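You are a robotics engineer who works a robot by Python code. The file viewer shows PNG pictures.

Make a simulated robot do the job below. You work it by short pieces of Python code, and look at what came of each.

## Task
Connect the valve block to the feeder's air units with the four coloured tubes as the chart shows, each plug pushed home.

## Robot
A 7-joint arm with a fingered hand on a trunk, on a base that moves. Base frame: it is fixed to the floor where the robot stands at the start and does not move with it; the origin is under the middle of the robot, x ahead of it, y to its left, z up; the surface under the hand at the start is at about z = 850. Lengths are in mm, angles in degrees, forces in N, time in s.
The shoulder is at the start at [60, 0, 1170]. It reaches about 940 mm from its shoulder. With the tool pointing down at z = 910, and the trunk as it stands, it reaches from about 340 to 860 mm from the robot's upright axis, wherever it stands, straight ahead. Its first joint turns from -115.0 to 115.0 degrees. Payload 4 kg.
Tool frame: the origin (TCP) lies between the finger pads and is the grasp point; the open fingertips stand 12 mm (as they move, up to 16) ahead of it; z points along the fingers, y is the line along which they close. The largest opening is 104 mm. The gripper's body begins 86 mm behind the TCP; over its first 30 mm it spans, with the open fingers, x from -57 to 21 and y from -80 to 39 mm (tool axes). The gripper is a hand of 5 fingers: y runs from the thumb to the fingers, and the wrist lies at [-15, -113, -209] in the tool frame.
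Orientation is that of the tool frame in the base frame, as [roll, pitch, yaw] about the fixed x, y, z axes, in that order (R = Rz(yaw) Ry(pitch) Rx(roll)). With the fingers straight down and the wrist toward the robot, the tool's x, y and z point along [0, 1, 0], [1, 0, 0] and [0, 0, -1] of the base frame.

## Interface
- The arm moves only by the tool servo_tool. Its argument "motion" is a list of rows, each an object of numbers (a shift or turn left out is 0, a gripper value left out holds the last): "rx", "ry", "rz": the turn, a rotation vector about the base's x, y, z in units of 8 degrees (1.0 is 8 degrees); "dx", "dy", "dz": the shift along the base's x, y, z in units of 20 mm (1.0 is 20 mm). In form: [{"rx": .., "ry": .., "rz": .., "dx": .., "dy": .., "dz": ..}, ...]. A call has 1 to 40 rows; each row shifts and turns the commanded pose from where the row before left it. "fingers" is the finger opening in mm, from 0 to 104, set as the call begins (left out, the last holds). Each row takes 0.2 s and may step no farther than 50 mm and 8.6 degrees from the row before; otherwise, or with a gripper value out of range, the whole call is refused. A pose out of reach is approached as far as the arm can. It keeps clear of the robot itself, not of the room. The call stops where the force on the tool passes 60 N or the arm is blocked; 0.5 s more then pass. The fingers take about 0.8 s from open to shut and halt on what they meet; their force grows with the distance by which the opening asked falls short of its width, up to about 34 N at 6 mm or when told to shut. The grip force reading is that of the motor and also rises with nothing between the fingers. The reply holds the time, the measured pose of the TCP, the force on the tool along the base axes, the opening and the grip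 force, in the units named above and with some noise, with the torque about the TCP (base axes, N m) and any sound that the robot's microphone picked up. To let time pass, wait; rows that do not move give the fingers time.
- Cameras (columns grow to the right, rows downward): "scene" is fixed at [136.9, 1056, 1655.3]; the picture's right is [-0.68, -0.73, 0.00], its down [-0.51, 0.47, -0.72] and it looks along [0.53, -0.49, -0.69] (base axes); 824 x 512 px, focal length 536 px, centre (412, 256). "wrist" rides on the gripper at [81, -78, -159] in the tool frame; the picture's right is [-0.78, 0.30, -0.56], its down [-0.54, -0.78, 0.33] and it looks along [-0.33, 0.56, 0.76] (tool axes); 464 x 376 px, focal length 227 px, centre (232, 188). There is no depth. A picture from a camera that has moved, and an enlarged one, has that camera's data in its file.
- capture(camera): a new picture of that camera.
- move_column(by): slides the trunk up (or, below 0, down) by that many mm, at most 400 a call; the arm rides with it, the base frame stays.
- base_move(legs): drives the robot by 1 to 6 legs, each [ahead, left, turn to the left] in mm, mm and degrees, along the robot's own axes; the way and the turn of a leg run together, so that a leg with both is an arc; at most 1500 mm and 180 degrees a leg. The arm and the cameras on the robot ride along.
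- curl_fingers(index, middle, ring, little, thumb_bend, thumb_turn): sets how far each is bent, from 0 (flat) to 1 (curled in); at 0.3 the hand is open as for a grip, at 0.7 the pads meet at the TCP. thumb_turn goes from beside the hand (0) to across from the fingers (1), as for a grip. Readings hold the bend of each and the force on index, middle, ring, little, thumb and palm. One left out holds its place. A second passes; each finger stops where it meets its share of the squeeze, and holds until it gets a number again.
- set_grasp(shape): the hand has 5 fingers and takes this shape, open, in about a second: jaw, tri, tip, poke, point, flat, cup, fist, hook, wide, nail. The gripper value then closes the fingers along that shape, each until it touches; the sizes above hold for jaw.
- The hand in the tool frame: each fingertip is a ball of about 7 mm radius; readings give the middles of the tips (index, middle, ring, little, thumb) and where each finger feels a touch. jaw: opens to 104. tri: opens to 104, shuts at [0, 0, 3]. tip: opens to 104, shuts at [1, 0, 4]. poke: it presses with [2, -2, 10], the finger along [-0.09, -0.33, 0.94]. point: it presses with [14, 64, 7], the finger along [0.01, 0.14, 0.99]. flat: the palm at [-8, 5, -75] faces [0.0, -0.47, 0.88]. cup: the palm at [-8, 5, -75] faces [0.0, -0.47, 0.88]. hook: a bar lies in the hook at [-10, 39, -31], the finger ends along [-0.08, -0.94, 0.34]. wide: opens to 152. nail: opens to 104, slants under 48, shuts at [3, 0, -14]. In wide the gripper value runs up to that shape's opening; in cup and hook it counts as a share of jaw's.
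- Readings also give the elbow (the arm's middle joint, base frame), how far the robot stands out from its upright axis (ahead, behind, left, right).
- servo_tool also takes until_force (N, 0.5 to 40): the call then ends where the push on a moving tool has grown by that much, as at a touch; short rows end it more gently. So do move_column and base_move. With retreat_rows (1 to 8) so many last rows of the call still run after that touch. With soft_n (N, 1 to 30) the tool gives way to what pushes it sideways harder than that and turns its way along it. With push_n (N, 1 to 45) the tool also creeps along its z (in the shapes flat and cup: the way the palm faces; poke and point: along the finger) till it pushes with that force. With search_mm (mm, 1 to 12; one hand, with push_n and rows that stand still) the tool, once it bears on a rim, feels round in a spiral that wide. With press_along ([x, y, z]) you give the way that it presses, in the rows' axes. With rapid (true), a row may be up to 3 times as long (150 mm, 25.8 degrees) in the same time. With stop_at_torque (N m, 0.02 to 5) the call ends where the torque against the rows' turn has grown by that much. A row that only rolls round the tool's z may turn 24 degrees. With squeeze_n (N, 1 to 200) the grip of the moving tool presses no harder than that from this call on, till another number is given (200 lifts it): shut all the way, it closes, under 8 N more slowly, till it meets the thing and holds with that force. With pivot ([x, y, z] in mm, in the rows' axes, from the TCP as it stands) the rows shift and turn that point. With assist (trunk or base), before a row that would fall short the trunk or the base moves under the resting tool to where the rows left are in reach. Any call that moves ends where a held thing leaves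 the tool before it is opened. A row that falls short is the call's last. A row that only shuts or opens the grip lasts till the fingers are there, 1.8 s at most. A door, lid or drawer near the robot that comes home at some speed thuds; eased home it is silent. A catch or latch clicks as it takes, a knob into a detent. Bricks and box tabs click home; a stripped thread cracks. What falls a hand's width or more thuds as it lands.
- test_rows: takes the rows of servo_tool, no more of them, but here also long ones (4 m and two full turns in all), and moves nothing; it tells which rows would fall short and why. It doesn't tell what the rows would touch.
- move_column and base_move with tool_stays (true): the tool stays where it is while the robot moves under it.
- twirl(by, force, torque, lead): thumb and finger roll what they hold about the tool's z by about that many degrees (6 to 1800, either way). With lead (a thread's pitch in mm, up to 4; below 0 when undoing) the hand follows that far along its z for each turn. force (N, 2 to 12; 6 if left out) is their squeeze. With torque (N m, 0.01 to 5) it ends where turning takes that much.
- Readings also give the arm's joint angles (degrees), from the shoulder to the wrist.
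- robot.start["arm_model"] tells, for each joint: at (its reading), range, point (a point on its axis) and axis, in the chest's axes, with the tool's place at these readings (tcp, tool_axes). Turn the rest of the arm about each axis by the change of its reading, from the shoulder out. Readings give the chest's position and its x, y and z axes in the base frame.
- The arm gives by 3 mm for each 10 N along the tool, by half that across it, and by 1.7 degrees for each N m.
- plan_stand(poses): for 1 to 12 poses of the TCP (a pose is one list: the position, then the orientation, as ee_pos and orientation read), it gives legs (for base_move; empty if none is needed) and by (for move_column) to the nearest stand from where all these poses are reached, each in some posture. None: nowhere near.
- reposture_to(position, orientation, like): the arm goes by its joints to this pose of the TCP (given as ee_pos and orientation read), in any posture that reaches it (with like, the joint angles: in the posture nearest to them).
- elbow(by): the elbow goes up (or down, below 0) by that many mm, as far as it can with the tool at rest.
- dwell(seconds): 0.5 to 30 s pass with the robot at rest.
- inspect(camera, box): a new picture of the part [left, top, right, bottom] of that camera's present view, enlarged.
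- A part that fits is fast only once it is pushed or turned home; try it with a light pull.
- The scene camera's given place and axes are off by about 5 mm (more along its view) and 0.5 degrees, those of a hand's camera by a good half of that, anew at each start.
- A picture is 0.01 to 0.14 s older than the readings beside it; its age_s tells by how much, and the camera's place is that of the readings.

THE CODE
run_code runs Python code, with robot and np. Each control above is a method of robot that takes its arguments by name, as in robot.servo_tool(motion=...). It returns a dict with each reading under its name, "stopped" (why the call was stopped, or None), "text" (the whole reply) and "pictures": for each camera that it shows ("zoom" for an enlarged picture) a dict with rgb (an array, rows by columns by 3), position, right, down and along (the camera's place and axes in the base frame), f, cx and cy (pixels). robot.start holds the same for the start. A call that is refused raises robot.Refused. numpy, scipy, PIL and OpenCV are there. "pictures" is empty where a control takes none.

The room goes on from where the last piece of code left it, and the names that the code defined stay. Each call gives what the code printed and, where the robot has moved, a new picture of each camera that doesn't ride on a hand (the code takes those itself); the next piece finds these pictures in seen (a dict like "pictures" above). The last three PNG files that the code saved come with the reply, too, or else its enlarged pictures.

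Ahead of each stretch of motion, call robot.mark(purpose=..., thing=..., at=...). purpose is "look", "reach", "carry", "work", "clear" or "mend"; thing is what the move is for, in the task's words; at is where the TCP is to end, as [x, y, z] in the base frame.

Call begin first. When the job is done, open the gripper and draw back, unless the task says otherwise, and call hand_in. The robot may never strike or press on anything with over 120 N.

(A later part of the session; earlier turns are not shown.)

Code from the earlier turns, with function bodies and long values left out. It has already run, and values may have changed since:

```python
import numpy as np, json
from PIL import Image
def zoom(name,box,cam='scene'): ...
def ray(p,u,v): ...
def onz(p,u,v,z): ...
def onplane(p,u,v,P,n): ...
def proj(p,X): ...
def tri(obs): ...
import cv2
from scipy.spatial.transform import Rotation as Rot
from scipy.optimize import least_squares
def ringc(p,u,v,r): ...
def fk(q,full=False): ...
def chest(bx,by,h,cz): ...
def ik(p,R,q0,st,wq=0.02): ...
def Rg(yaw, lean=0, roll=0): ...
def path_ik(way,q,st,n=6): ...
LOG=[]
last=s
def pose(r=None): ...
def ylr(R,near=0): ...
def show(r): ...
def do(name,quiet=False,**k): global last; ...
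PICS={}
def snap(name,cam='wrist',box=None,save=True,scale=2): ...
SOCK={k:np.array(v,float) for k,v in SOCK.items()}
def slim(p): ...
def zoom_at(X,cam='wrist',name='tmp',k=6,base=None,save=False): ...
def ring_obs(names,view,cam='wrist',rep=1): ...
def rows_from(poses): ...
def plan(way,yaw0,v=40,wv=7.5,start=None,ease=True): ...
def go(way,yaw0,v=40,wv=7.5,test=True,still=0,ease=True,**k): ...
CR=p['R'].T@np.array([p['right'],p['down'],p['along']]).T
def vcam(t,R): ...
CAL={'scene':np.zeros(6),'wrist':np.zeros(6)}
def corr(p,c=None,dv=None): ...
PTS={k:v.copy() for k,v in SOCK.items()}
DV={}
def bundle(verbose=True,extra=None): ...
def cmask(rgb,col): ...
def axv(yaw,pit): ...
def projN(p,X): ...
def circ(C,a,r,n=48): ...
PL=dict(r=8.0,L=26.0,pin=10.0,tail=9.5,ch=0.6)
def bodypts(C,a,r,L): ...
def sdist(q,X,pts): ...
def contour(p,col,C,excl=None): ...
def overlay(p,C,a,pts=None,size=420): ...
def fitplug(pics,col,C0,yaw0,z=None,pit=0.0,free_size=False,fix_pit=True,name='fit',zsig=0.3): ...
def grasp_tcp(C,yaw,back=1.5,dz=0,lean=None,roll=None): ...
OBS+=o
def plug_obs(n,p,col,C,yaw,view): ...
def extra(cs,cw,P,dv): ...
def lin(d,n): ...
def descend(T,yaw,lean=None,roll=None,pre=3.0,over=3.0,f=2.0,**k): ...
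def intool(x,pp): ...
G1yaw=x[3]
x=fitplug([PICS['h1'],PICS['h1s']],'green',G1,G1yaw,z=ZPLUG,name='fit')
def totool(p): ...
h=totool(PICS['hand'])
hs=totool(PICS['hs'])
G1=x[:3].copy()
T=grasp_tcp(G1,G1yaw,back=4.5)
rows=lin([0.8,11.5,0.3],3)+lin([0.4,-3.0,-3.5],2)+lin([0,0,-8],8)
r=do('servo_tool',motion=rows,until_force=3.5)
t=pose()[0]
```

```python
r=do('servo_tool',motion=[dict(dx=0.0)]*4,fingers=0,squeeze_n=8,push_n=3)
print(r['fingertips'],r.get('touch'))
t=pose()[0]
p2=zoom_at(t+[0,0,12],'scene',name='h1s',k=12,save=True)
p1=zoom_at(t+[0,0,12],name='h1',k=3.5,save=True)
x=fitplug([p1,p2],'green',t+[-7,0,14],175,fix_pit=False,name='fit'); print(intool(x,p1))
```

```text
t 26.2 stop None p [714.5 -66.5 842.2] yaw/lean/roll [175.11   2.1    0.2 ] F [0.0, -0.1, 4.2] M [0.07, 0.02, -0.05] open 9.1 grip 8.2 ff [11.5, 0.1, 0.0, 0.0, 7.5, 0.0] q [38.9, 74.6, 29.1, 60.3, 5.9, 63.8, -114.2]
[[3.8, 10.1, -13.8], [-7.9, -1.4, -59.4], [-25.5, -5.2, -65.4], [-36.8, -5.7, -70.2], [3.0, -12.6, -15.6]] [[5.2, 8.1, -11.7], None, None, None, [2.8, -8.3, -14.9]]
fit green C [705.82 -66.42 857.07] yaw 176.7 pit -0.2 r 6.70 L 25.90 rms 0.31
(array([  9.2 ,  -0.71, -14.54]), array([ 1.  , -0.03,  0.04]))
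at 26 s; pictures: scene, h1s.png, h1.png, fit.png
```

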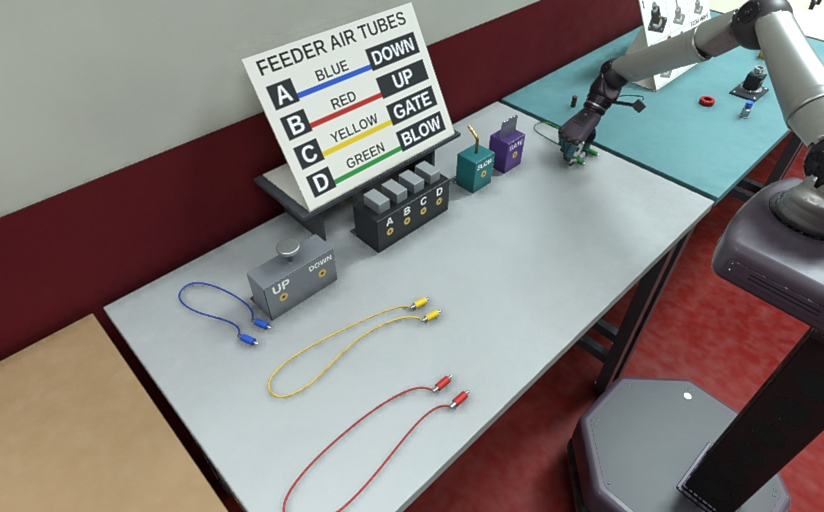

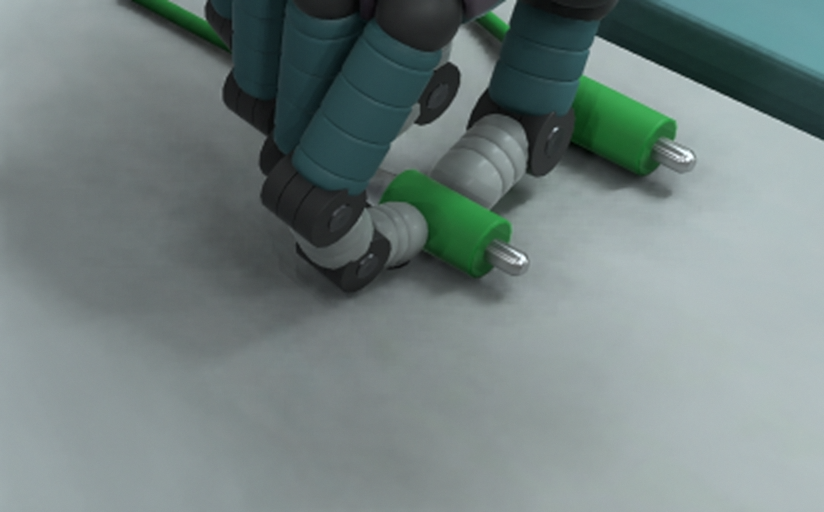

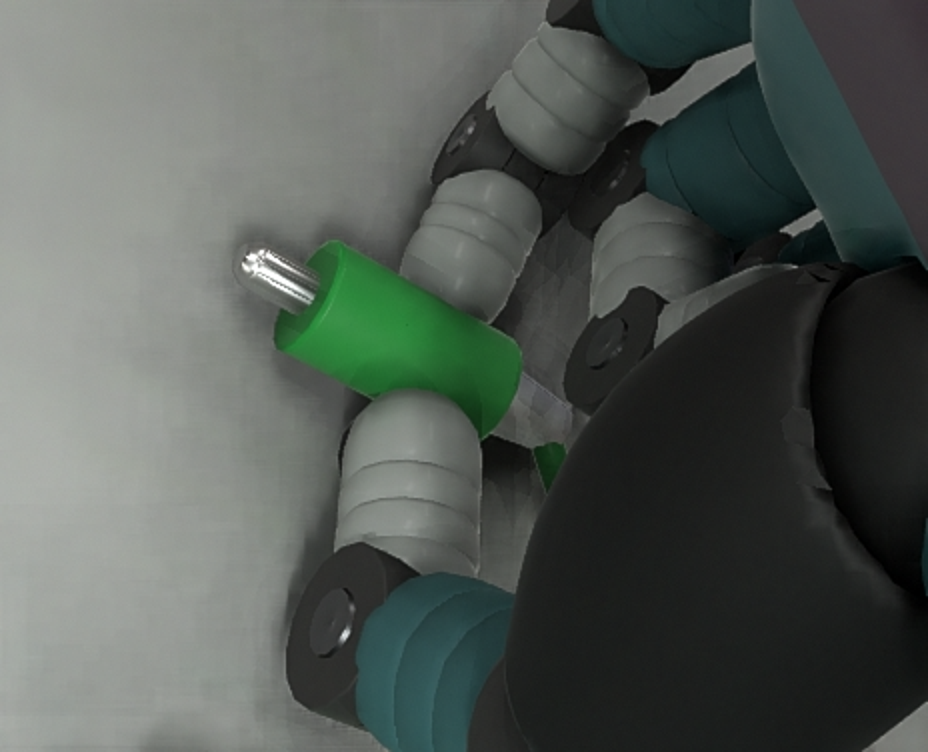

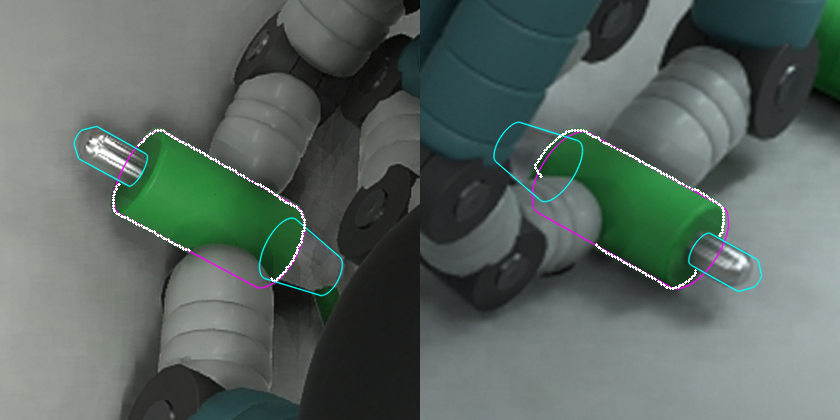

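```python
robot.mark(purpose='carry',thing='green tube, first plug to BLOW',at=[778,204,880])
r=do('servo_tool',motion=lin([0,0,5],1)+lin([0,0,16],2)+lin([-2,5,12],1))
print(r['fingertips'],r.get('touch'))
def held(col,yaw,scene=True,C0=(9,-0.7,-14.5),name='fit'):
    t,R=pose(); C=t+R@np.array(C0)
    p1=zoom_at(C,name='hw',k=4); ps=[p1]
    if scene: ps.append(zoom_at(C,'scene',name='hs',k=10))
    x=fitplug(ps,col,C,yaw,fix_pit=False,name=name); c,a=intool(x,p1)
    print('in tool',c,'axis yaw/pitch in tool',np.degrees([np.arctan2(a[1],a[0]),np.arcsin(a[2])]),'tip',c+a*22.95)
    return c,a
c,a=held('green',176)
```

```text
t 27.5 stop None p [712.3 -61.2 873.7] yaw/lean/roll [175.31   2.     0.4 ] F [-0.1, 0.3, -0.1] M [-0.02, 0.01, 0.0] open 9.0 grip 7.6 ff [6.9, 0.0, 0.0, 0.1, 6.9, 0.0] q [39.3, 70.5, 29.8, 63.3, 6.3, 64.6, -112.7]
[[4.3, 11.7, -13.4], [-7.9, -1.4, -59.4], [-26.1, -6.0, -65.4], [-36.8, -5.7, -70.2], [2.3, -13.2, -16.5]] [[3.0, 6.7, -14.5], None, None, None, [3.7, -8.0, -14.4]]
fit green C [705.53 -62.13 888.04] yaw 177.2 pit -0.4 r 6.70 L 25.90 rms 0.26
in tool [  7.17  -1.58 -14.09] axis yaw/pitch in tool [-1.84  2.38] tip [ 30.09  -2.31 -13.14]
at 28 s; pictures: scene, fit.png
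```

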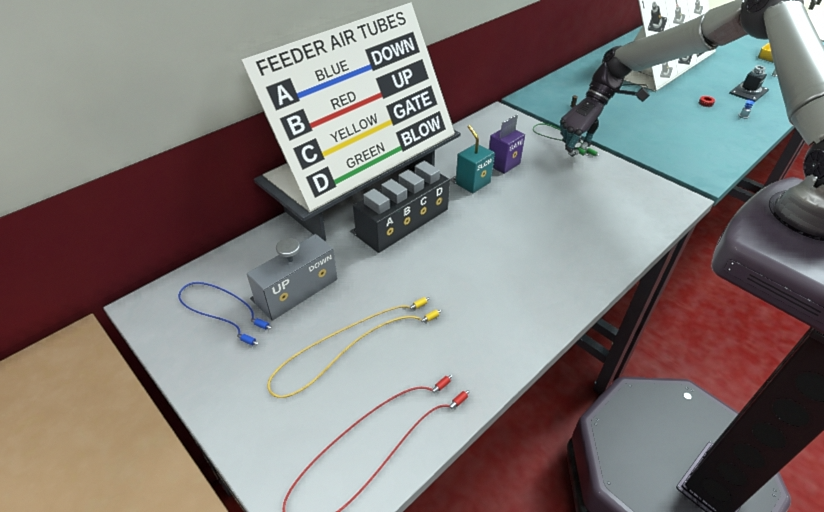

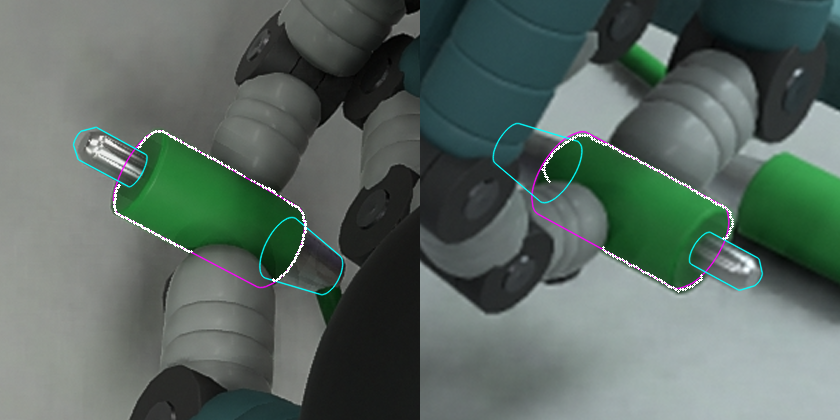

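```python
for k in ['w1','w2','w3','g1c','g1d','h1','hw']:
    p=PICS[k]; cp=p['R'].T@(p['position']-p['tcp']); cr=p['R'].T@np.array([p['right'],p['down'],p['along']]).T
    print(k,cp,np.degrees(Rot.from_matrix(cr@CR.T).as_rotvec()), p['position'])
print(last['text'])
```

```text
w1 [  81.42  -80.08 -159.2 ] [0. 0. 0.] [ 468.4  391.4 1350.9]
w2 [  81.82  -79.1  -158.71] [-0.02  0.13  0.1 ] [ 539.3   53.2 1186.8]
w3 [  81.37  -78.68 -158.04] [ 0.05 -0.07 -0.07] [ 665.9 -168.6 1057. ]
g1c [  82.3   -77.74 -157.44] [-0.01  0.17  0.22] [ 667.3 -169.5 1034.1]
g1d [  83.12  -78.62 -161.21] [-0.04  0.12  0.08] [ 667.3 -170.8 1034.9]
h1 [  82.9   -77.51 -159.1 ] [-0.09  0.04 -0.03] [ 631.2 -136.6 1004.5]
hw [  81.33  -78.58 -159.21] [-0.12  0.01  0.14] [ 630.5 -132.2 1036.2]
time_s: 27.5
ee_pos: [712.3, -61.2, 873.7]
orientation: [-179.6, -2.0, 175.3]
wrist_force: [-0.1, 0.3, -0.1]
moment: [-0.02, 0.01, 0.0]
opening: 9.0
grip_force: 7.6
shape: nail
bend: [0.74, 1.0, 1.0, 1.0, 0.5, 1.0]
finger forces: [6.9, 0.0, 0.0, 0.1, 6.9, 0.0]
fingertips: [[4.3, 11.7, -13.4], [-7.9, -1.4, -59.4], [-26.1, -6.0, -65.4], [-36.8, -5.7, -70.2], [2.3, -13.2, -16.5]]
touch: [[3.0, 6.7, -14.5], -, -, -, [3.7, -8.0, -14.4]]
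joint angles: [39.3, 70.5, 29.8, 63.3, 6.3, 64.6, -112.7]
elbow: [440.9, -144.9, 1287.7]
joints allow a turn about the tool's z of: [360.0, -90.0]
trunk travel left (down, up): [-750.0, 240.0]
robot x, y, heading: [124.1, 63.7, -0.2]
stands out: [655.0, 276.0, 276.0, 306.0]
chest position: [126.6, 65.3, 1169.1]
chest axes: [[1.0, 0.0, -0.0019], [0.0, 1.0, 0.0004], [0.0019, -0.0004, 1.0]]
at 28 s; pictures: none, as the robot has not moved
```

```python
ks=['w1','w2','w3','g1c','g1d','h1','hw']
CP=np.mean([PICS[k]['R'].T@(PICS[k]['position']-PICS[k]['tcp']) for k in ks],0)
CR=Rot.from_matrix([PICS[k]['R'].T@np.array([PICS[k]['right'],PICS[k]['down'],PICS[k]['along']]).T for k in ks]).mean().as_matrix()
def toolfromcam(p):
    M=np.array([p['right'],p['down'],p['along']]).T; R=Rot.from_matrix(M@CR.T).as_matrix(); return p['position']-R@CP,R
def intool(x,pp):
    t,R=toolfromcam(pp); return R.T@(x[:3]-t),R.T@axv(x[3],x[4])
c,a=held('green',176)
FY=1.32; NRM=axv(FY,0)
def insert_pose(sock,c,a,gap,roll=0):
    # tool pose that puts the plug's axis on the socket's axis with the pin's tip 'gap' short of the face
    f=lambda v: np.cross(Rg(v[0],v[1],roll)@a,NRM)[1:]*100
    v=least_squares(f,[0,0]).x; R=Rg(v[0],v[1],roll)
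    return np.array(sock)-NRM*gap-R@(c+a*22.95),v[0],v[1],roll
P=insert_pose(SOCK['BLOW'],c,a,72); print(P)
r=go([([695,-10,900],145,2),([680,110,905],70,2),([690,190,887],12,2),P],175,v=35,wv=7.8,squeeze_n=12,fingers=0)
print(r['fingertips'],r.get('touch'))
p=snap('w4')
c,a=held('green',1)
```

```text
fit green C [705.53 -62.13 888.04] yaw 177.2 pit -0.4 r 6.70 L 25.90 rms 0.27
in tool [  8.09  -1.75 -13.69] axis yaw/pitch in tool [-1.92  2.33] tip [ 31.    -2.52 -12.75]
(array([697.18, 200.43, 880.31]), np.float64(-0.5989365886872642), np.float64(2.328667558051704), 0)
t 33.7 stop None p [697.4 200.8 880.7] yaw/lean/roll [-0.31  2.   -0.2 ] F [-0.3, -0.8, 0.5] M [-0.02, 0.02, 0.02] open 7.7 grip 11.9 ff [10.7, 0.1, 0.1, 0.0, 10.7, 0.1] q [-3.5, 68.3, 40.0, 75.5, 109.9, -84.7, -26.3]
[[2.7, 9.6, -14.0], [-7.9, -1.4, -59.4], [-26.1, -6.0, -65.4], [-36.8, -5.7, -70.2], [2.0, -12.8, -14.9]] [[2.8, 6.2, -13.9], None, None, None, [2.8, -8.5, -14.5]]
fit green C [703.13 201.5  893.92] yaw -8.0 pit -18.4 r 6.70 L 25.90 rms 1.65
in tool [  6.96  -0.93 -11.65] axis yaw/pitch in tool [ 7.62 20.42] tip [28.28  1.92 -3.64]
at 34 s; pictures: scene, w4.png, fit.png
```

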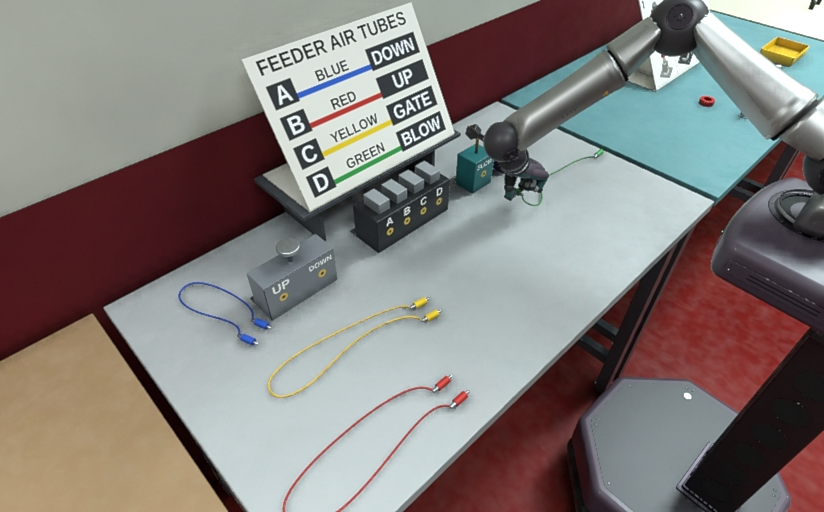

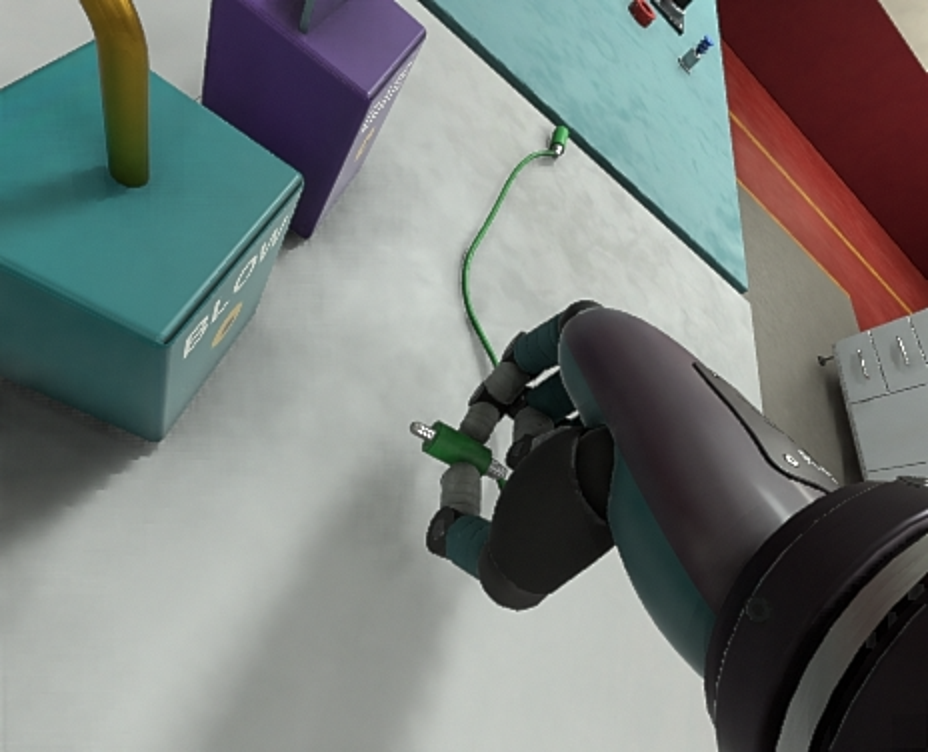

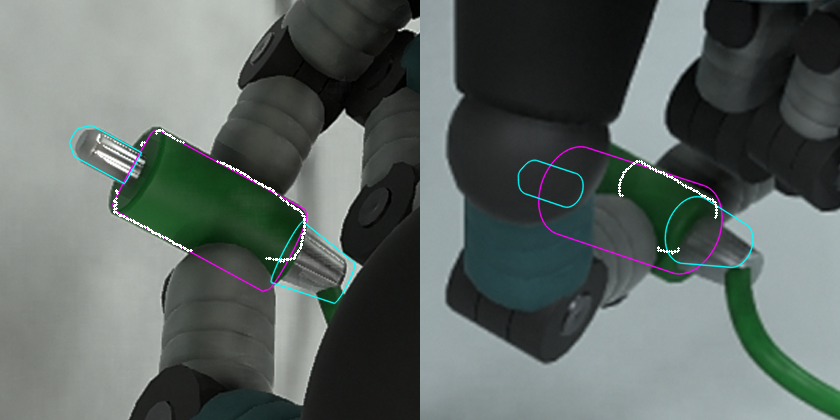

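```python
from scipy.ndimage import map_coordinates
def chroma(rgb,col):
    im=cv2.GaussianBlur(rgb.astype(np.float32),(0,0),0.7); r,g,b=im[...,0],im[...,1],im[...,2]; sm=r+g+b+12
    return {'green':(g-np.maximum(r,b))/sm,'red':(r-np.maximum(g,b))/sm,'blue':(b-np.maximum(r,g))/sm,'yellow':(np.minimum(r,g)-b)/sm}[col]
def chromalin(rgb,col):
    im=cv2.GaussianBlur(rgb.astype(np.float32),(0,0),0.7); r,g,b=im[...,0],im[...,1],im[...,2]
    return {'green':g-(r+b)/2,'red':r-(g+b)/2,'blue':b-(r+g)/2,'yellow':(r+g)/2-b}[col]
def edges(p,col,C,a,rng):
    q=corr(p); sc=p['f']/((C-q['position'])@q['along']); K=chroma(p['rgb'],col); KL=chromalin(p['rgb'],col)
    h=cv2.convexHull(projN(q,bodypts(C,a,PL['r'],PL['L'])).astype(np.float32))[:,0,:].astype(float); h=np.vstack([h,h[:1]])
    sl=np.r_[0,np.cumsum(np.linalg.norm(np.diff(h,axis=0),axis=1))]; ss=np.linspace(0,sl[-1],140,endpoint=False)
    at=lambda s_:np.c_[np.interp(s_%sl[-1],sl,h[:,0]),np.interp(s_%sl[-1],sl,h[:,1])]
    P=at(ss); Tn=at(ss+1.5)-at(ss-1.5); N=np.c_[Tn[:,1],-Tn[:,0]]; N/=np.linalg.norm(N,axis=1)[:,None]
    if ((P-P.mean(0))*N).sum()<0: N=-N
    ts=np.arange(-(rng+0.8)*sc,(rng+0.8)*sc,0.25); out=[]
    for x,n in zip(P,N):
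        xy=x+np.outer(ts,n)-.5; v=map_coordinates(K,[xy[:,1],xy[:,0]],order=1,mode='nearest'); vl=map_coordinates(KL,[xy[:,1],xy[:,0]],order=1,mode='nearest')
        m=int(0.6*sc*4)
        if v[:m].min()<0.09 or v[-m:].max()>0.07: continue
        i=np.where(v>0.08)[0].max(); w_=int(max(2.5,0.5*sc)*4)
        lo=vl[min(i+w_,len(v)-1)]; hi=vl[max(i-w_,0)]
        seg=np.where(vl[max(i-w_,0):i+w_]>(lo+hi)/2)[0]
        if len(seg)==0: continue
        out.append(x+n*(ts[max(i-w_,0)+seg.max()]+0.125))
    return np.array(out).reshape(-1,2),sc
def track(pics,col,C0,a0,sigC=(3,3,3),sigA=(8,8),rngs=(2.5,1.2,0.7),name='fit',z=None,quiet=False):
    x0=np.r_[C0,np.degrees(np.arctan2(a0[1],a0[0])),np.degrees(np.arcsin(a0[2]))]; x=x0.copy(); qs=[corr(p) for p in pics]
    for rng in rngs:
        E=[edges(p,col,x[:3],axv(x[3],x[4]),rng) for p in pics]
        def f(y):
            X=bodypts(y[:3],axv(y[3],y[4]),PL['r'],PL['L'])
            r=[sdist(q,X,e)/sc/(0.2 if q['cam']=='wrist' else 0.4) for q,(e,sc) in zip(qs,E) if len(e)]
            return np.concatenate(r)
        def g(y):
            r=f(y); fs=rng*1.2; r=np.sign(r)*fs*np.sqrt(np.log1p((r/fs)**2))
            return np.r_[r*0.7,(y-x0)/np.r_[sigC,sigA]]
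        R=least_squares(g,x); x=R.x
    sd=np.sqrt(np.diag(np.linalg.inv(R.jac.T@R.jac)))
    if not quiet: print(name,col,x,'sd',sd,'n',[len(e[0]) for e in E],'med',np.median(np.abs(f(x))).round(2))
    ims=[overlay(p,x[:3],axv(x[3],x[4]),e[0],size=520) for p,e in zip(pics,E)]
    Image.fromarray(np.hstack(ims)).save(name+'.png'); return x
def held(col,c,a,scene=False,sigC=(2,1,0.7),sigA=(4,6),name='fit'):
    t,R=pose(); p1=zoom_at(t+R@(c+a*3),name='hw',k=5); t,R=toolfromcam(p1); ps=[p1]
    if scene: ps.append(zoom_at(t+R@c,'scene',name='hs',k=10))
    x=track(ps,col,t+R@c,R@a,sigC=sigC,sigA=sigA,name=name); c,a=intool(x,p1)
    print('in tool',c,'axis yaw/pitch in tool',np.degrees([np.arctan2(a[1],a[0]),np.arcsin(a[2])]),'tip',c+a*22.95,'tip in base',x[:3]+axv(x[3],x[4])*22.95)
    return c,a
c0=np.array([8.09,-1.75,-13.69]); a0=axv(-1.92,2.33)
c,a=held('green',c0,a0,name='fit1')
c,a=held('green',c0,a0,scene=True,name='fit2')
o=ring_obs(['BLOW','GATE'],'v4')
for oo in o: print(oo[0],proj(corr(oo[1]),SOCK[oo[0]]),oo[2:4])
```

```text
fit1 green [704.74 203.14 897.03   0.08  -2.37] sd [0.21 0.22 0.41 1.21 2.26] n [103] med 0.32
in tool [  8.67  -2.56 -14.71] axis yaw/pitch in tool [-0.48  4.38] tip [ 31.55  -2.75 -12.96] tip in base [727.67 203.17 896.08]
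fit2 green [703.87 202.3  895.47  -0.02  -2.46] sd [0.2  0.21 0.38 1.11 1.96] n [104, 45] med 0.55
in tool [  7.75  -1.72 -13.17] axis yaw/pitch in tool [-0.39  4.48] tip [ 30.63  -1.88 -11.38] tip in base [726.8  202.29 894.48]
BLOW [240.  208.9] [ 24.3 162.9] pred [232.  187.8] [ 773.5  279.5 1043.4] [-0.3105, -0.5583, -0.7693]
GATE [404.5  80.9] [100.3 135.4] pred [231.9 187.7] [ 773.5  279.5 1043.4] [-0.3105, -0.5583, -0.7693]
BLOW [246.34 211.28] (239.95159912109375, 208.8994598388672)
GATE [227.66 221.93] (404.54296875, 80.89929580688477)
at 34 s; pictures: fit1.png, fit2.png, rings.png
```

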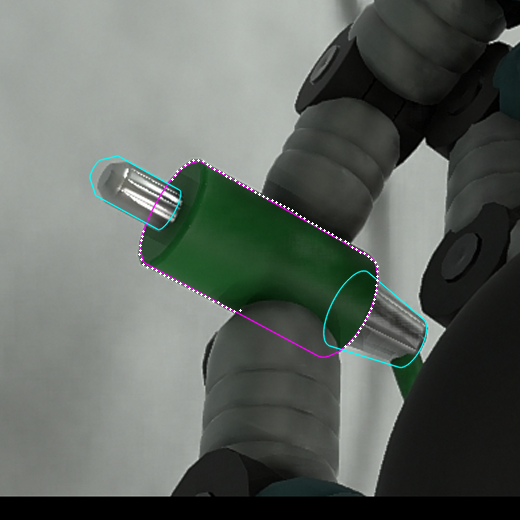

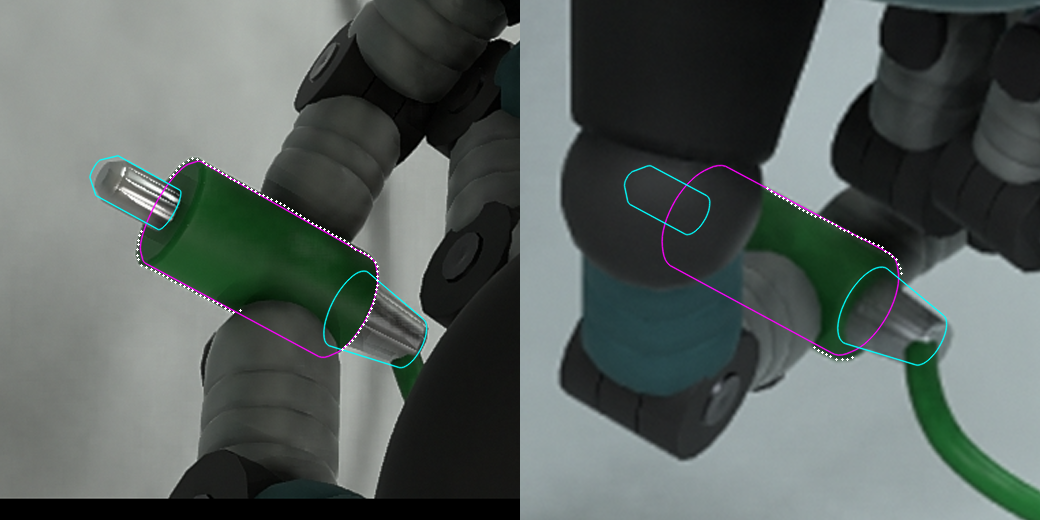

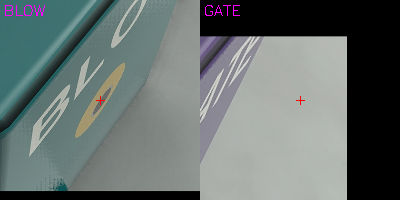

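```python
def centroid(P):
    x,y=P[:,0],P[:,1]; x1,y1=np.roll(x,-1),np.roll(y,-1); cr=x*y1-x1*y; A=cr.sum()
    return np.array([((x+x1)*cr).sum(),((y+y1)*cr).sum()])/(3*A)
RING=circ(np.zeros(3),NRM,10.0,24)
def projS(q,n,X): return centroid(projN(q,X+RING)) if n in SOCK else proj(q,X)
import inspect as _i
def bundle(verbose=True,extra=extra):
    names=sorted({o[0] for o in OBS}); views=sorted({o[4] for o in OBS if o[4]!='S'})
    x0=np.r_[CAL['scene'],CAL['wrist'],np.concatenate([PTS[n] for n in names]),np.concatenate([DV.get(v,np.zeros(6)) for v in views])]
    def un(x):
        return x[:6],x[6:12],{n:x[12+3*i:15+3*i] for i,n in enumerate(names)},{v:x[12+3*len(names)+6*i:][:6] for i,v in enumerate(views)}
    rep={o[4]:o[1] for o in OBS}
    def f(x):
        cs,cw,P,dv=un(x); r=[]
        Q={vw:(corr(p,cs) if vw=='S' else corr(p,cw,dv[vw])) for vw,p in rep.items()}
        for n,p,u,v,vw in OBS:
            q=dict(Q[vw],f=p['f'],cx=p['cx'],cy=p['cy'])
            d=np.linalg.norm(P[n]-q['position'])
            sig=max(0.6,p['f']/d*(0.2 if n in SOCK else 0.4))
            r+=list((projS(q,n,P[n])-[u,v])/sig)
        r+=list(cs/[5,5,8,.5,.5,.5])+list(cw/[3,3,5,.3,.3,.3])
        for v in views: r+=list(dv[v]/[.6,.6,.6,.08,.08,.08])
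        so=[n for n in SOCK if n in P]
        zs=np.array([P[n][2] for n in so]); r+=list((zs-zs.mean())/0.3)
        xs=np.array([P[n][0] for n in so]); ys=np.array([P[n][1] for n in so]); r+=list((xs-np.polyval(np.polyfit(ys,xs,1),ys))/0.5)
        if extra: r+=list(extra(cs,cw,P,dv))
        return np.array(r)
    R=least_squares(f,x0,loss='soft_l1',f_scale=2.0,max_nfev=15)
    cs,cw,P,dv=un(R.x); CAL['scene']=cs; CAL['wrist']=cw; PTS.update(P); DV.update(dv)
    for n in SOCK:
        if n in P: SOCK[n]=P[n].copy()
    sd=np.sqrt(np.diag(np.linalg.inv(R.jac.T@R.jac))); a,b,Ps,_=un(sd)
    if verbose:
        print('cost',R.cost,len(R.fun),'scene',cs,a,'\nwrist',cw,b)
        for n in names: print(n,P[n],Ps[n])
        for v in views: print(v,dv[v])
        rr=R.fun[:2*len(OBS)].reshape(-1,2)
        print('big',[(o[0],o[4],x.round(1).tolist()) for o,x in zip(OBS,rr) if np.abs(x).max()>2])
OBS.append(o[0]); ZPLUG=856.4
bundle()
# plug size by the edge method, from views of plugs on the table
for k,n,yaw in (('g2b','G2',178.5),('g1b','G1',178.5),('g1c','G1',178.5),('g2a','G2',178.5),('g2a','G1',178.5)):
    p=PICS[k]; q=corr(p); C=PTS[n]
    x=track([p],'green',C,axv(yaw,0),sigC=(3,3,.01),sigA=(4,.01),quiet=True,name='tmp')
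    e,sc=edges(p,'green',x[:3],axv(x[3],0),0.8)
    R=least_squares(lambda y: sdist(q,bodypts(np.r_[y[:2],C[2]],axv(y[2],0),y[3],y[4]),e)/sc,np.r_[x[:2],x[3],6.7,25.9],loss='soft_l1',f_scale=0.1)
    print(k,n,R.x,np.abs(R.fun).mean())
```

```text
cost 4.587571137877719 142 scene [ 3.32  3.61 -2.6  -0.36 -0.06 -0.51] [3.26 4.13 4.1  0.21 0.14 0.2 ] 
wrist [ 1.8  -0.87 -6.06  0.17  0.01  0.18] [0.66 0.61 1.36 0.08 0.1  0.16]
A [792.62 509.49 893.66] [1.37 1.08 0.86]
B [793.79 459.44 893.71] [1.23 0.98 0.85]
BLOW [799.81 204.2  893.74] [0.61 0.58 0.8 ]
C [794.96 409.39 893.71] [1.09 0.88 0.84]
D [796.13 359.33 893.72] [0.95 0.8  0.83]
DOWN [788.26 689.78 893.74] [1.9  1.5  0.87]
G1 [706.36 -85.67 856.23] [0.73 0.81 0.66]
G2 [ 705.51 -124.7   856.27] [0.81 0.91 0.66]
GATE [802.55  84.02 893.77] [0.55 0.6  0.79]
UP [786.17 779.64 893.71] [2.19 1.74 0.88]
Y1 [625.63 576.79 856.34] [1.46 1.24 0.67]
v0 [ 0.09  0.12 -0.11  0.01  0.    0.02]
v1 [-0.02  0.18 -0.13  0.03  0.02 -0.  ]
v2 [ 0.34 -0.28  0.09 -0.01 -0.04  0.01]
v3 [-0.22 -0.04  0.31  0.01  0.   -0.03]
v4 [-0.12  0.03 -0.03  0.    0.01 -0.  ]
big []
g2b G2 [ 705.77 -124.65  178.63    6.83   25.72] 0.05909657619214499
g1b G1 [706.58 -85.81 178.57   6.82  25.52] 0.11745884020831972
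g1c G1 [705.12 -85.77 178.51   6.85  25.68] 0.08854604338773303
g2a G2 [ 704.72 -124.28  178.66    6.91   26.1 ] 0.03744752537576154
g2a G1 [705.49 -85.18 178.76   6.86  26.16] 0.037793723570408916
at 34 s; pictures: tmp.png
```

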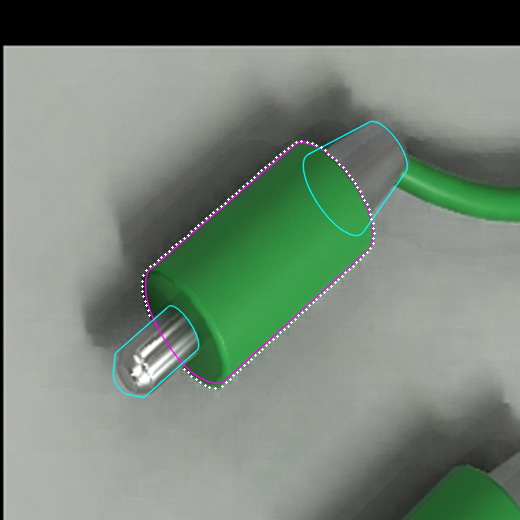

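```python
PL.update(r=6.85,L=26.0,ch=0.9,pin=10.0)
def overlay(p,C,a,pts=None,size=420):
    q=corr(p); sc=p['f']/((C-q['position'])@q['along']); u=proj(q,C); k=size/(56*sc)
    Mx=np.array([[k,0,size/2-(u[0]-.5)*k-.5],[0,k,size/2-(u[1]-.5)*k-.5]])
    im=cv2.warpAffine(p['rgb'],Mx,(size,size),flags=cv2.INTER_CUBIC).copy()
    im=(255*(im/255.)**0.75).astype(np.uint8)
    T=lambda P:((P-u)*k+size/2-.5)
    def hull(X,col): cv2.polylines(im,[cv2.convexHull((T(projN(q,X))*8).astype(np.int32))],True,col,1,cv2.LINE_AA,3)
    L=PL['L']; hull(bodypts(C,a,PL['r'],L),(255,0,255))
    hull(np.vstack([circ(C+a*L/2,a,2.25),circ(C+a*(L/2+PL['pin']-1.5),a,2.25),circ(C+a*(L/2+PL['pin']),a,1.0)]),(0,255,255))
    hull(np.vstack([circ(C-a*L/2,a,4.8),circ(C-a*(L/2+PL['tail']),a,3.2)]),(0,255,255))
    if pts is not None:
        for x in T(pts)[::2]: cv2.circle(im,(int(round(x[0])),int(round(x[1]))),1,(255,255,255),-1)
    return im
x=track([PICS['g2b']],'green',PTS['G2'],axv(178.6,0),sigC=(3,3,.01),sigA=(4,.01),name='ref')
c,a=held('green',c0,a0,name='fit1')
c2,a2=held('green',c0,a0,scene=True,name='fit2')
```

```text
ref green [ 705.77 -124.66  856.27  178.72   -0.  ] sd [0.06 0.04 0.01 0.17 0.01] n [132] med 0.12
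fit1 green [704.32 202.89 896.28  -0.46  -3.98] sd [0.21 0.25 0.41 1.36 2.29] n [104] med 0.34
in tool [  8.22  -2.31 -13.97] axis yaw/pitch in tool [0.05 6.  ] tip [ 31.04  -2.29 -11.57] tip in base [727.21 202.7  894.68]
fit2 green [703.5  202.23 894.96  -0.    -1.31] sd [0.16 0.18 0.31 1.25 1.98] n [104, 45] med 0.47
in tool [  7.36  -1.65 -12.68] axis yaw/pitch in tool [-0.39  3.33] tip [ 30.27  -1.81 -11.35] tip in base [726.44 202.23 894.43]
at 34 s; pictures: ref.png, fit1.png, fit2.png
```

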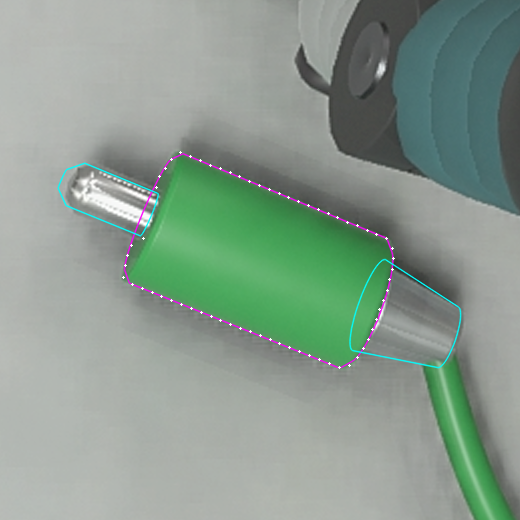

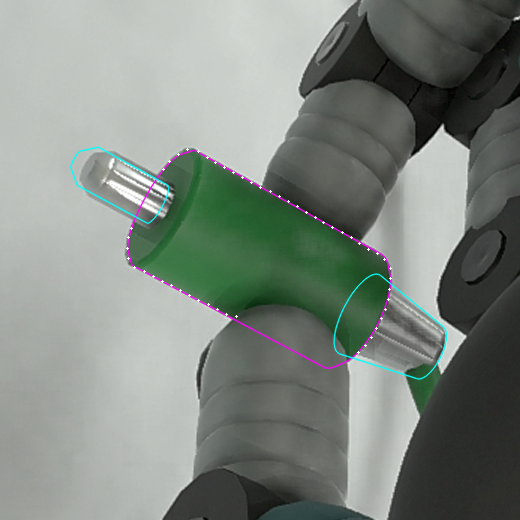

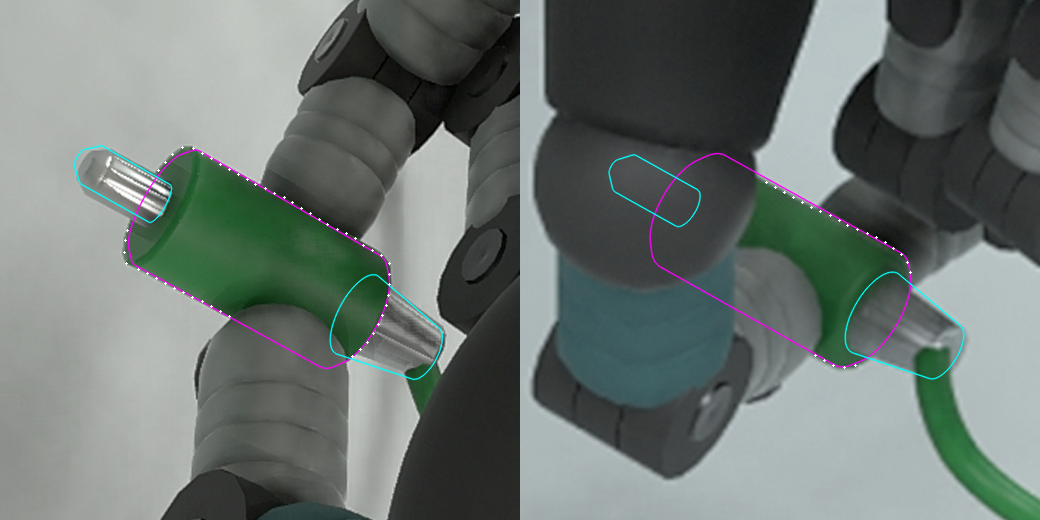

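```python
c=np.array([7.7,-1.85,-12.9]); a=axv(-0.5,3.2)
P=insert_pose(SOCK['BLOW'],c,a,4); print(P)
r=go([P],0,v=22)
c1,a1=held('green',c,a,scene=True,name='fit2')
p=snap('w5')
p=zoom_at(SOCK['BLOW'],'scene',name='hs',k=10,save=True)
```

```text
(array([765.93, 201.63, 880.43]), np.float64(0.8207796376538161), np.float64(3.2001215975867314), 0)
t 35.1 stop None p [766.5 201.9 879.7] yaw/lean/roll [ 0.48  3.4  -0.4 ] F [-1.2, 0.4, -0.9] M [0.02, 0.0, -0.04] open 7.7 grip 12.1 ff [10.7, 0.0, 0.0, 0.0, 10.7, 0.0] q [-6.4, 74.3, 38.6, 58.7, 107.9, -86.2, -36.3]
fit2 green [770.87 201.64 892.21   1.33   0.97] sd [0.19 0.23 0.4  1.22 2.01] n [88, 45] med 0.39
in tool [  6.37  -0.85 -11.14] axis yaw/pitch in tool [-0.86  2.39] tip [ 29.3   -1.2  -10.18] tip in base [793.81 202.18 892.6 ]
at 35 s; pictures: scene, fit2.png, w5.png, hs.png
```

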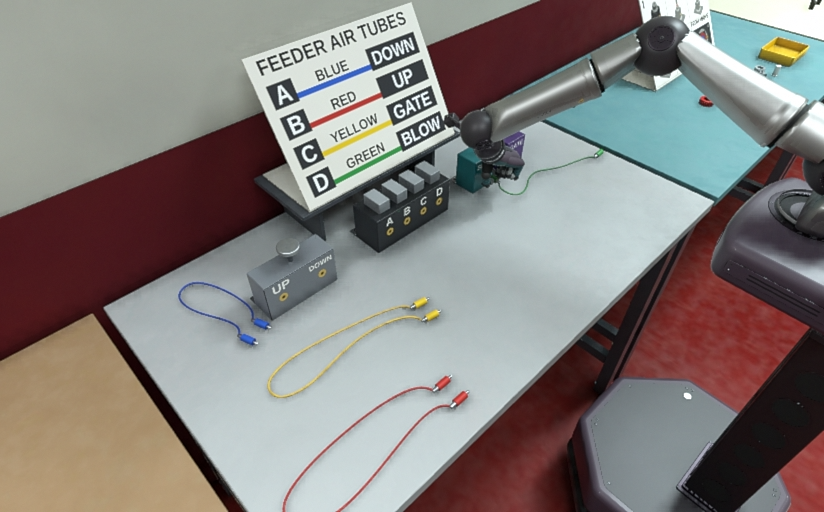

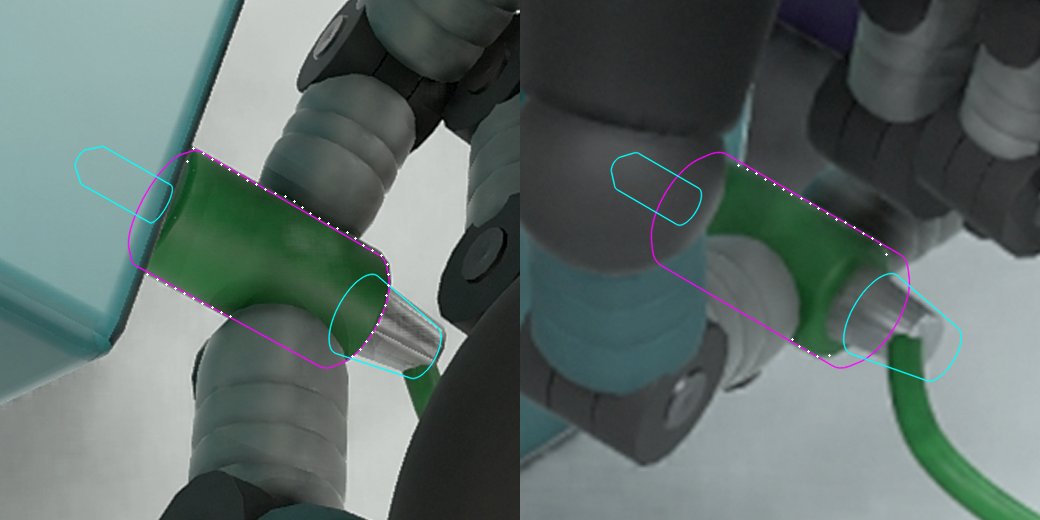

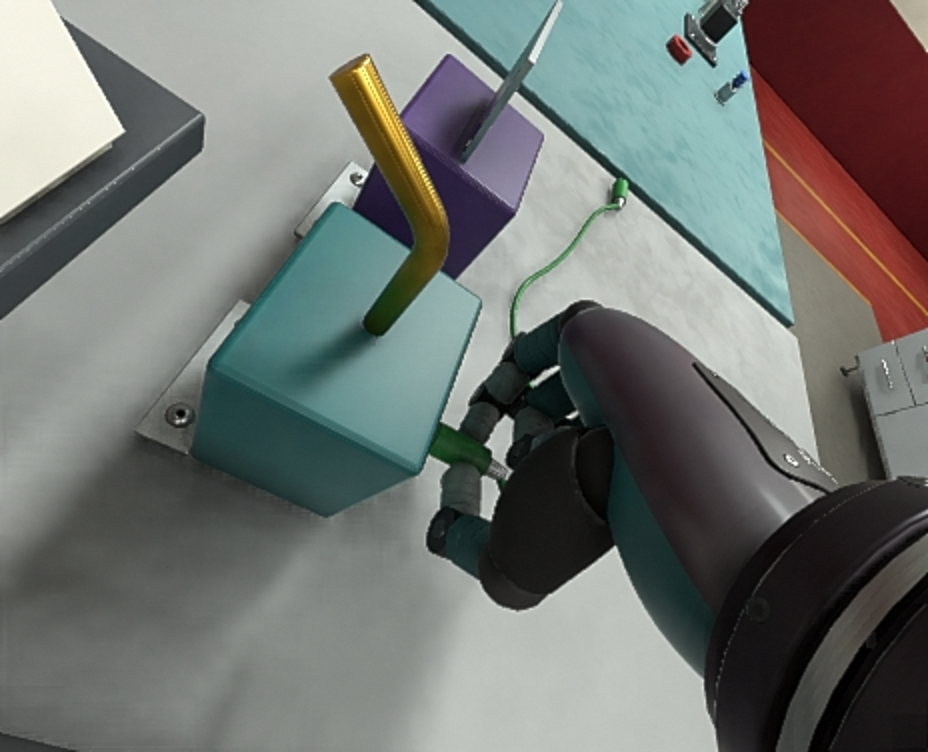

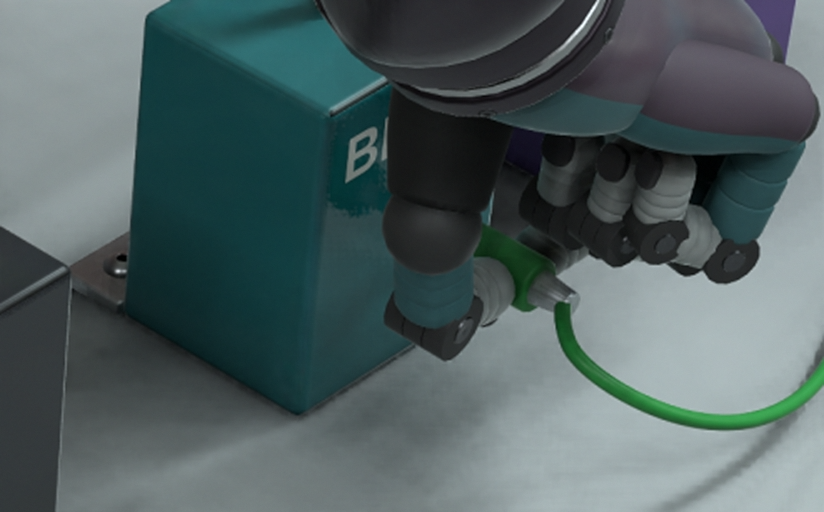

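```python
t,R=toolfromcam(PICS['hw']); print(t,ylr(R),pose()[0],ylr(pose()[1]))
t,R=pose(); ps=zoom_at(t+R@c,'scene',name='hs',k=10)
x=track([ps],'green',t+R@c,R@a,sigC=(1,1,1),sigA=(2,2),name='fit'); print(t+R@c, x[:3]+22.95*axv(x[3],x[4]), SOCK['BLOW'])
def fkpose(r):
    p_,R_=fk(np.array(r['joint angles'])); A=np.array(r['chest axes']).T; return np.array(r['chest position'])+A@p_,A@R_
for n,k,r_ in LOG[-8:]: print(np.array(r_['ee_pos']), fkpose(r_)[0]-r_['ee_pos'])
```

```text
[765.18 200.68 880.72] [ 0.46  3.37 -0.32] [766.5 201.9 879.7] [ 0.48  3.4  -0.4 ]
fit green [772.68 203.16 893.26   1.73  -0.48] sd [0.55 0.67 0.59 1.53 1.33] n [48] med 0.11
[773.4  203.9  893.02] [795.62 203.85 893.07] [799.81 204.2  893.74]
[702.9 -77.7 892.2] [-0.6  -2.15 -1.23]
[711.2 -75.1 875. ] [-1.42 -2.08 -1.2 ]
[711.8 -73.8 850.4] [-1.08 -0.94 -2.35]
[714.8 -66.1 842.6] [-1.24 -1.01 -0.39]
[714.5 -66.5 842.2] [-0.75 -0.85  0.04]
[712.3 -61.2 873.7] [-1.18 -0.33 -1.03]
[697.4 200.8 880.7] [-1.45 -0.77  1.37]
[766.5 201.9 879.7] [-0.99 -0.13  1.17]
at 35 s; pictures: fit.png
```

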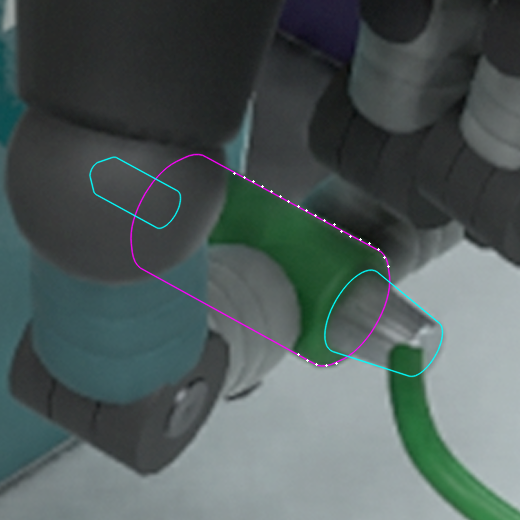

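```python
robot.mark(purpose='work',thing='green tube, first plug into BLOW',at=[781,202,880])
t0=pose()[0]
rows=lin(NRM*2+[0,0.1,0.4],1)+lin(NRM*16,13)
r=do('servo_tool',motion=rows,until_force=7)
print(pose()[0]-t0,r['text'])
p=zoom_at(SOCK['BLOW'],'scene',name='hs',k=12,save=True)
p=zoom_at(pose()[0]+[5,0,13],name='hw',k=4,save=True)
```

```text
t 38.0 stop stopped in row 12: the force on the tool changed by as much as was asked; the commanded pose now lies on the row's line, as far along as the tool got p [774.7 202.  879.3] yaw/lean/roll [ 0.48  3.7  -0.3 ] F [-2.9, -1.3, -0.6] M [-0.02, -0.09, 0.02] open 7.3 grip 12.3 ff [10.3, 0.0, 0.0, 0.0, 9.7, 0.1] q [-6.9, 75.4, 38.5, 55.8, 107.7, -86.5, -37.8]
[ 8.2  0.1 -0.4] time_s: 38.0
ee_pos: [774.7, 202.0, 879.3]
orientation: [179.7, -3.7, 0.5]
wrist_force: [-2.9, -1.3, -0.6]
moment: [-0.02, -0.09, 0.02]
opening: 7.3
grip_force: 12.3
shape: nail
bend: [0.75, 1.0, 1.0, 1.0, 0.5, 1.0]
finger forces: [10.3, 0.0, 0.0, 0.0, 9.7, 0.1]
fingertips: [[2.7, 9.6, -14.0], [-7.9, -1.4, -59.4], [-26.1, -6.0, -65.4], [-36.8, -5.7, -70.2], [2.0, -12.8, -14.9]]
touch: [[2.5, 5.3, -13.8], -, -, -, [1.9, -7.6, -15.8]]
joint angles: [-6.9, 75.4, 38.5, 55.8, 107.7, -86.5, -37.8]
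elbow: [520.0, 104.5, 1255.9]
joints allow a turn about the tool's z of: [50.0, -240.0]
trunk travel left (down, up): [-750.0, 240.0]
robot x, y, heading: [124.1, 63.8, -0.2]
stands out: [681.0, 276.0, 317.0, 276.0]
chest position: [126.6, 67.6, 1170.3]
chest axes: [[1.0, 0.0, -0.0019], [0.0, 1.0, -0.0012], [0.0019, 0.0012, 1.0]]
stopped in row 12: the force on the tool changed by as much as was asked; the commanded pose now lies on the row's line, as far along as the tool got
at 38 s; pictures: scene, hs.png, hw.png
```

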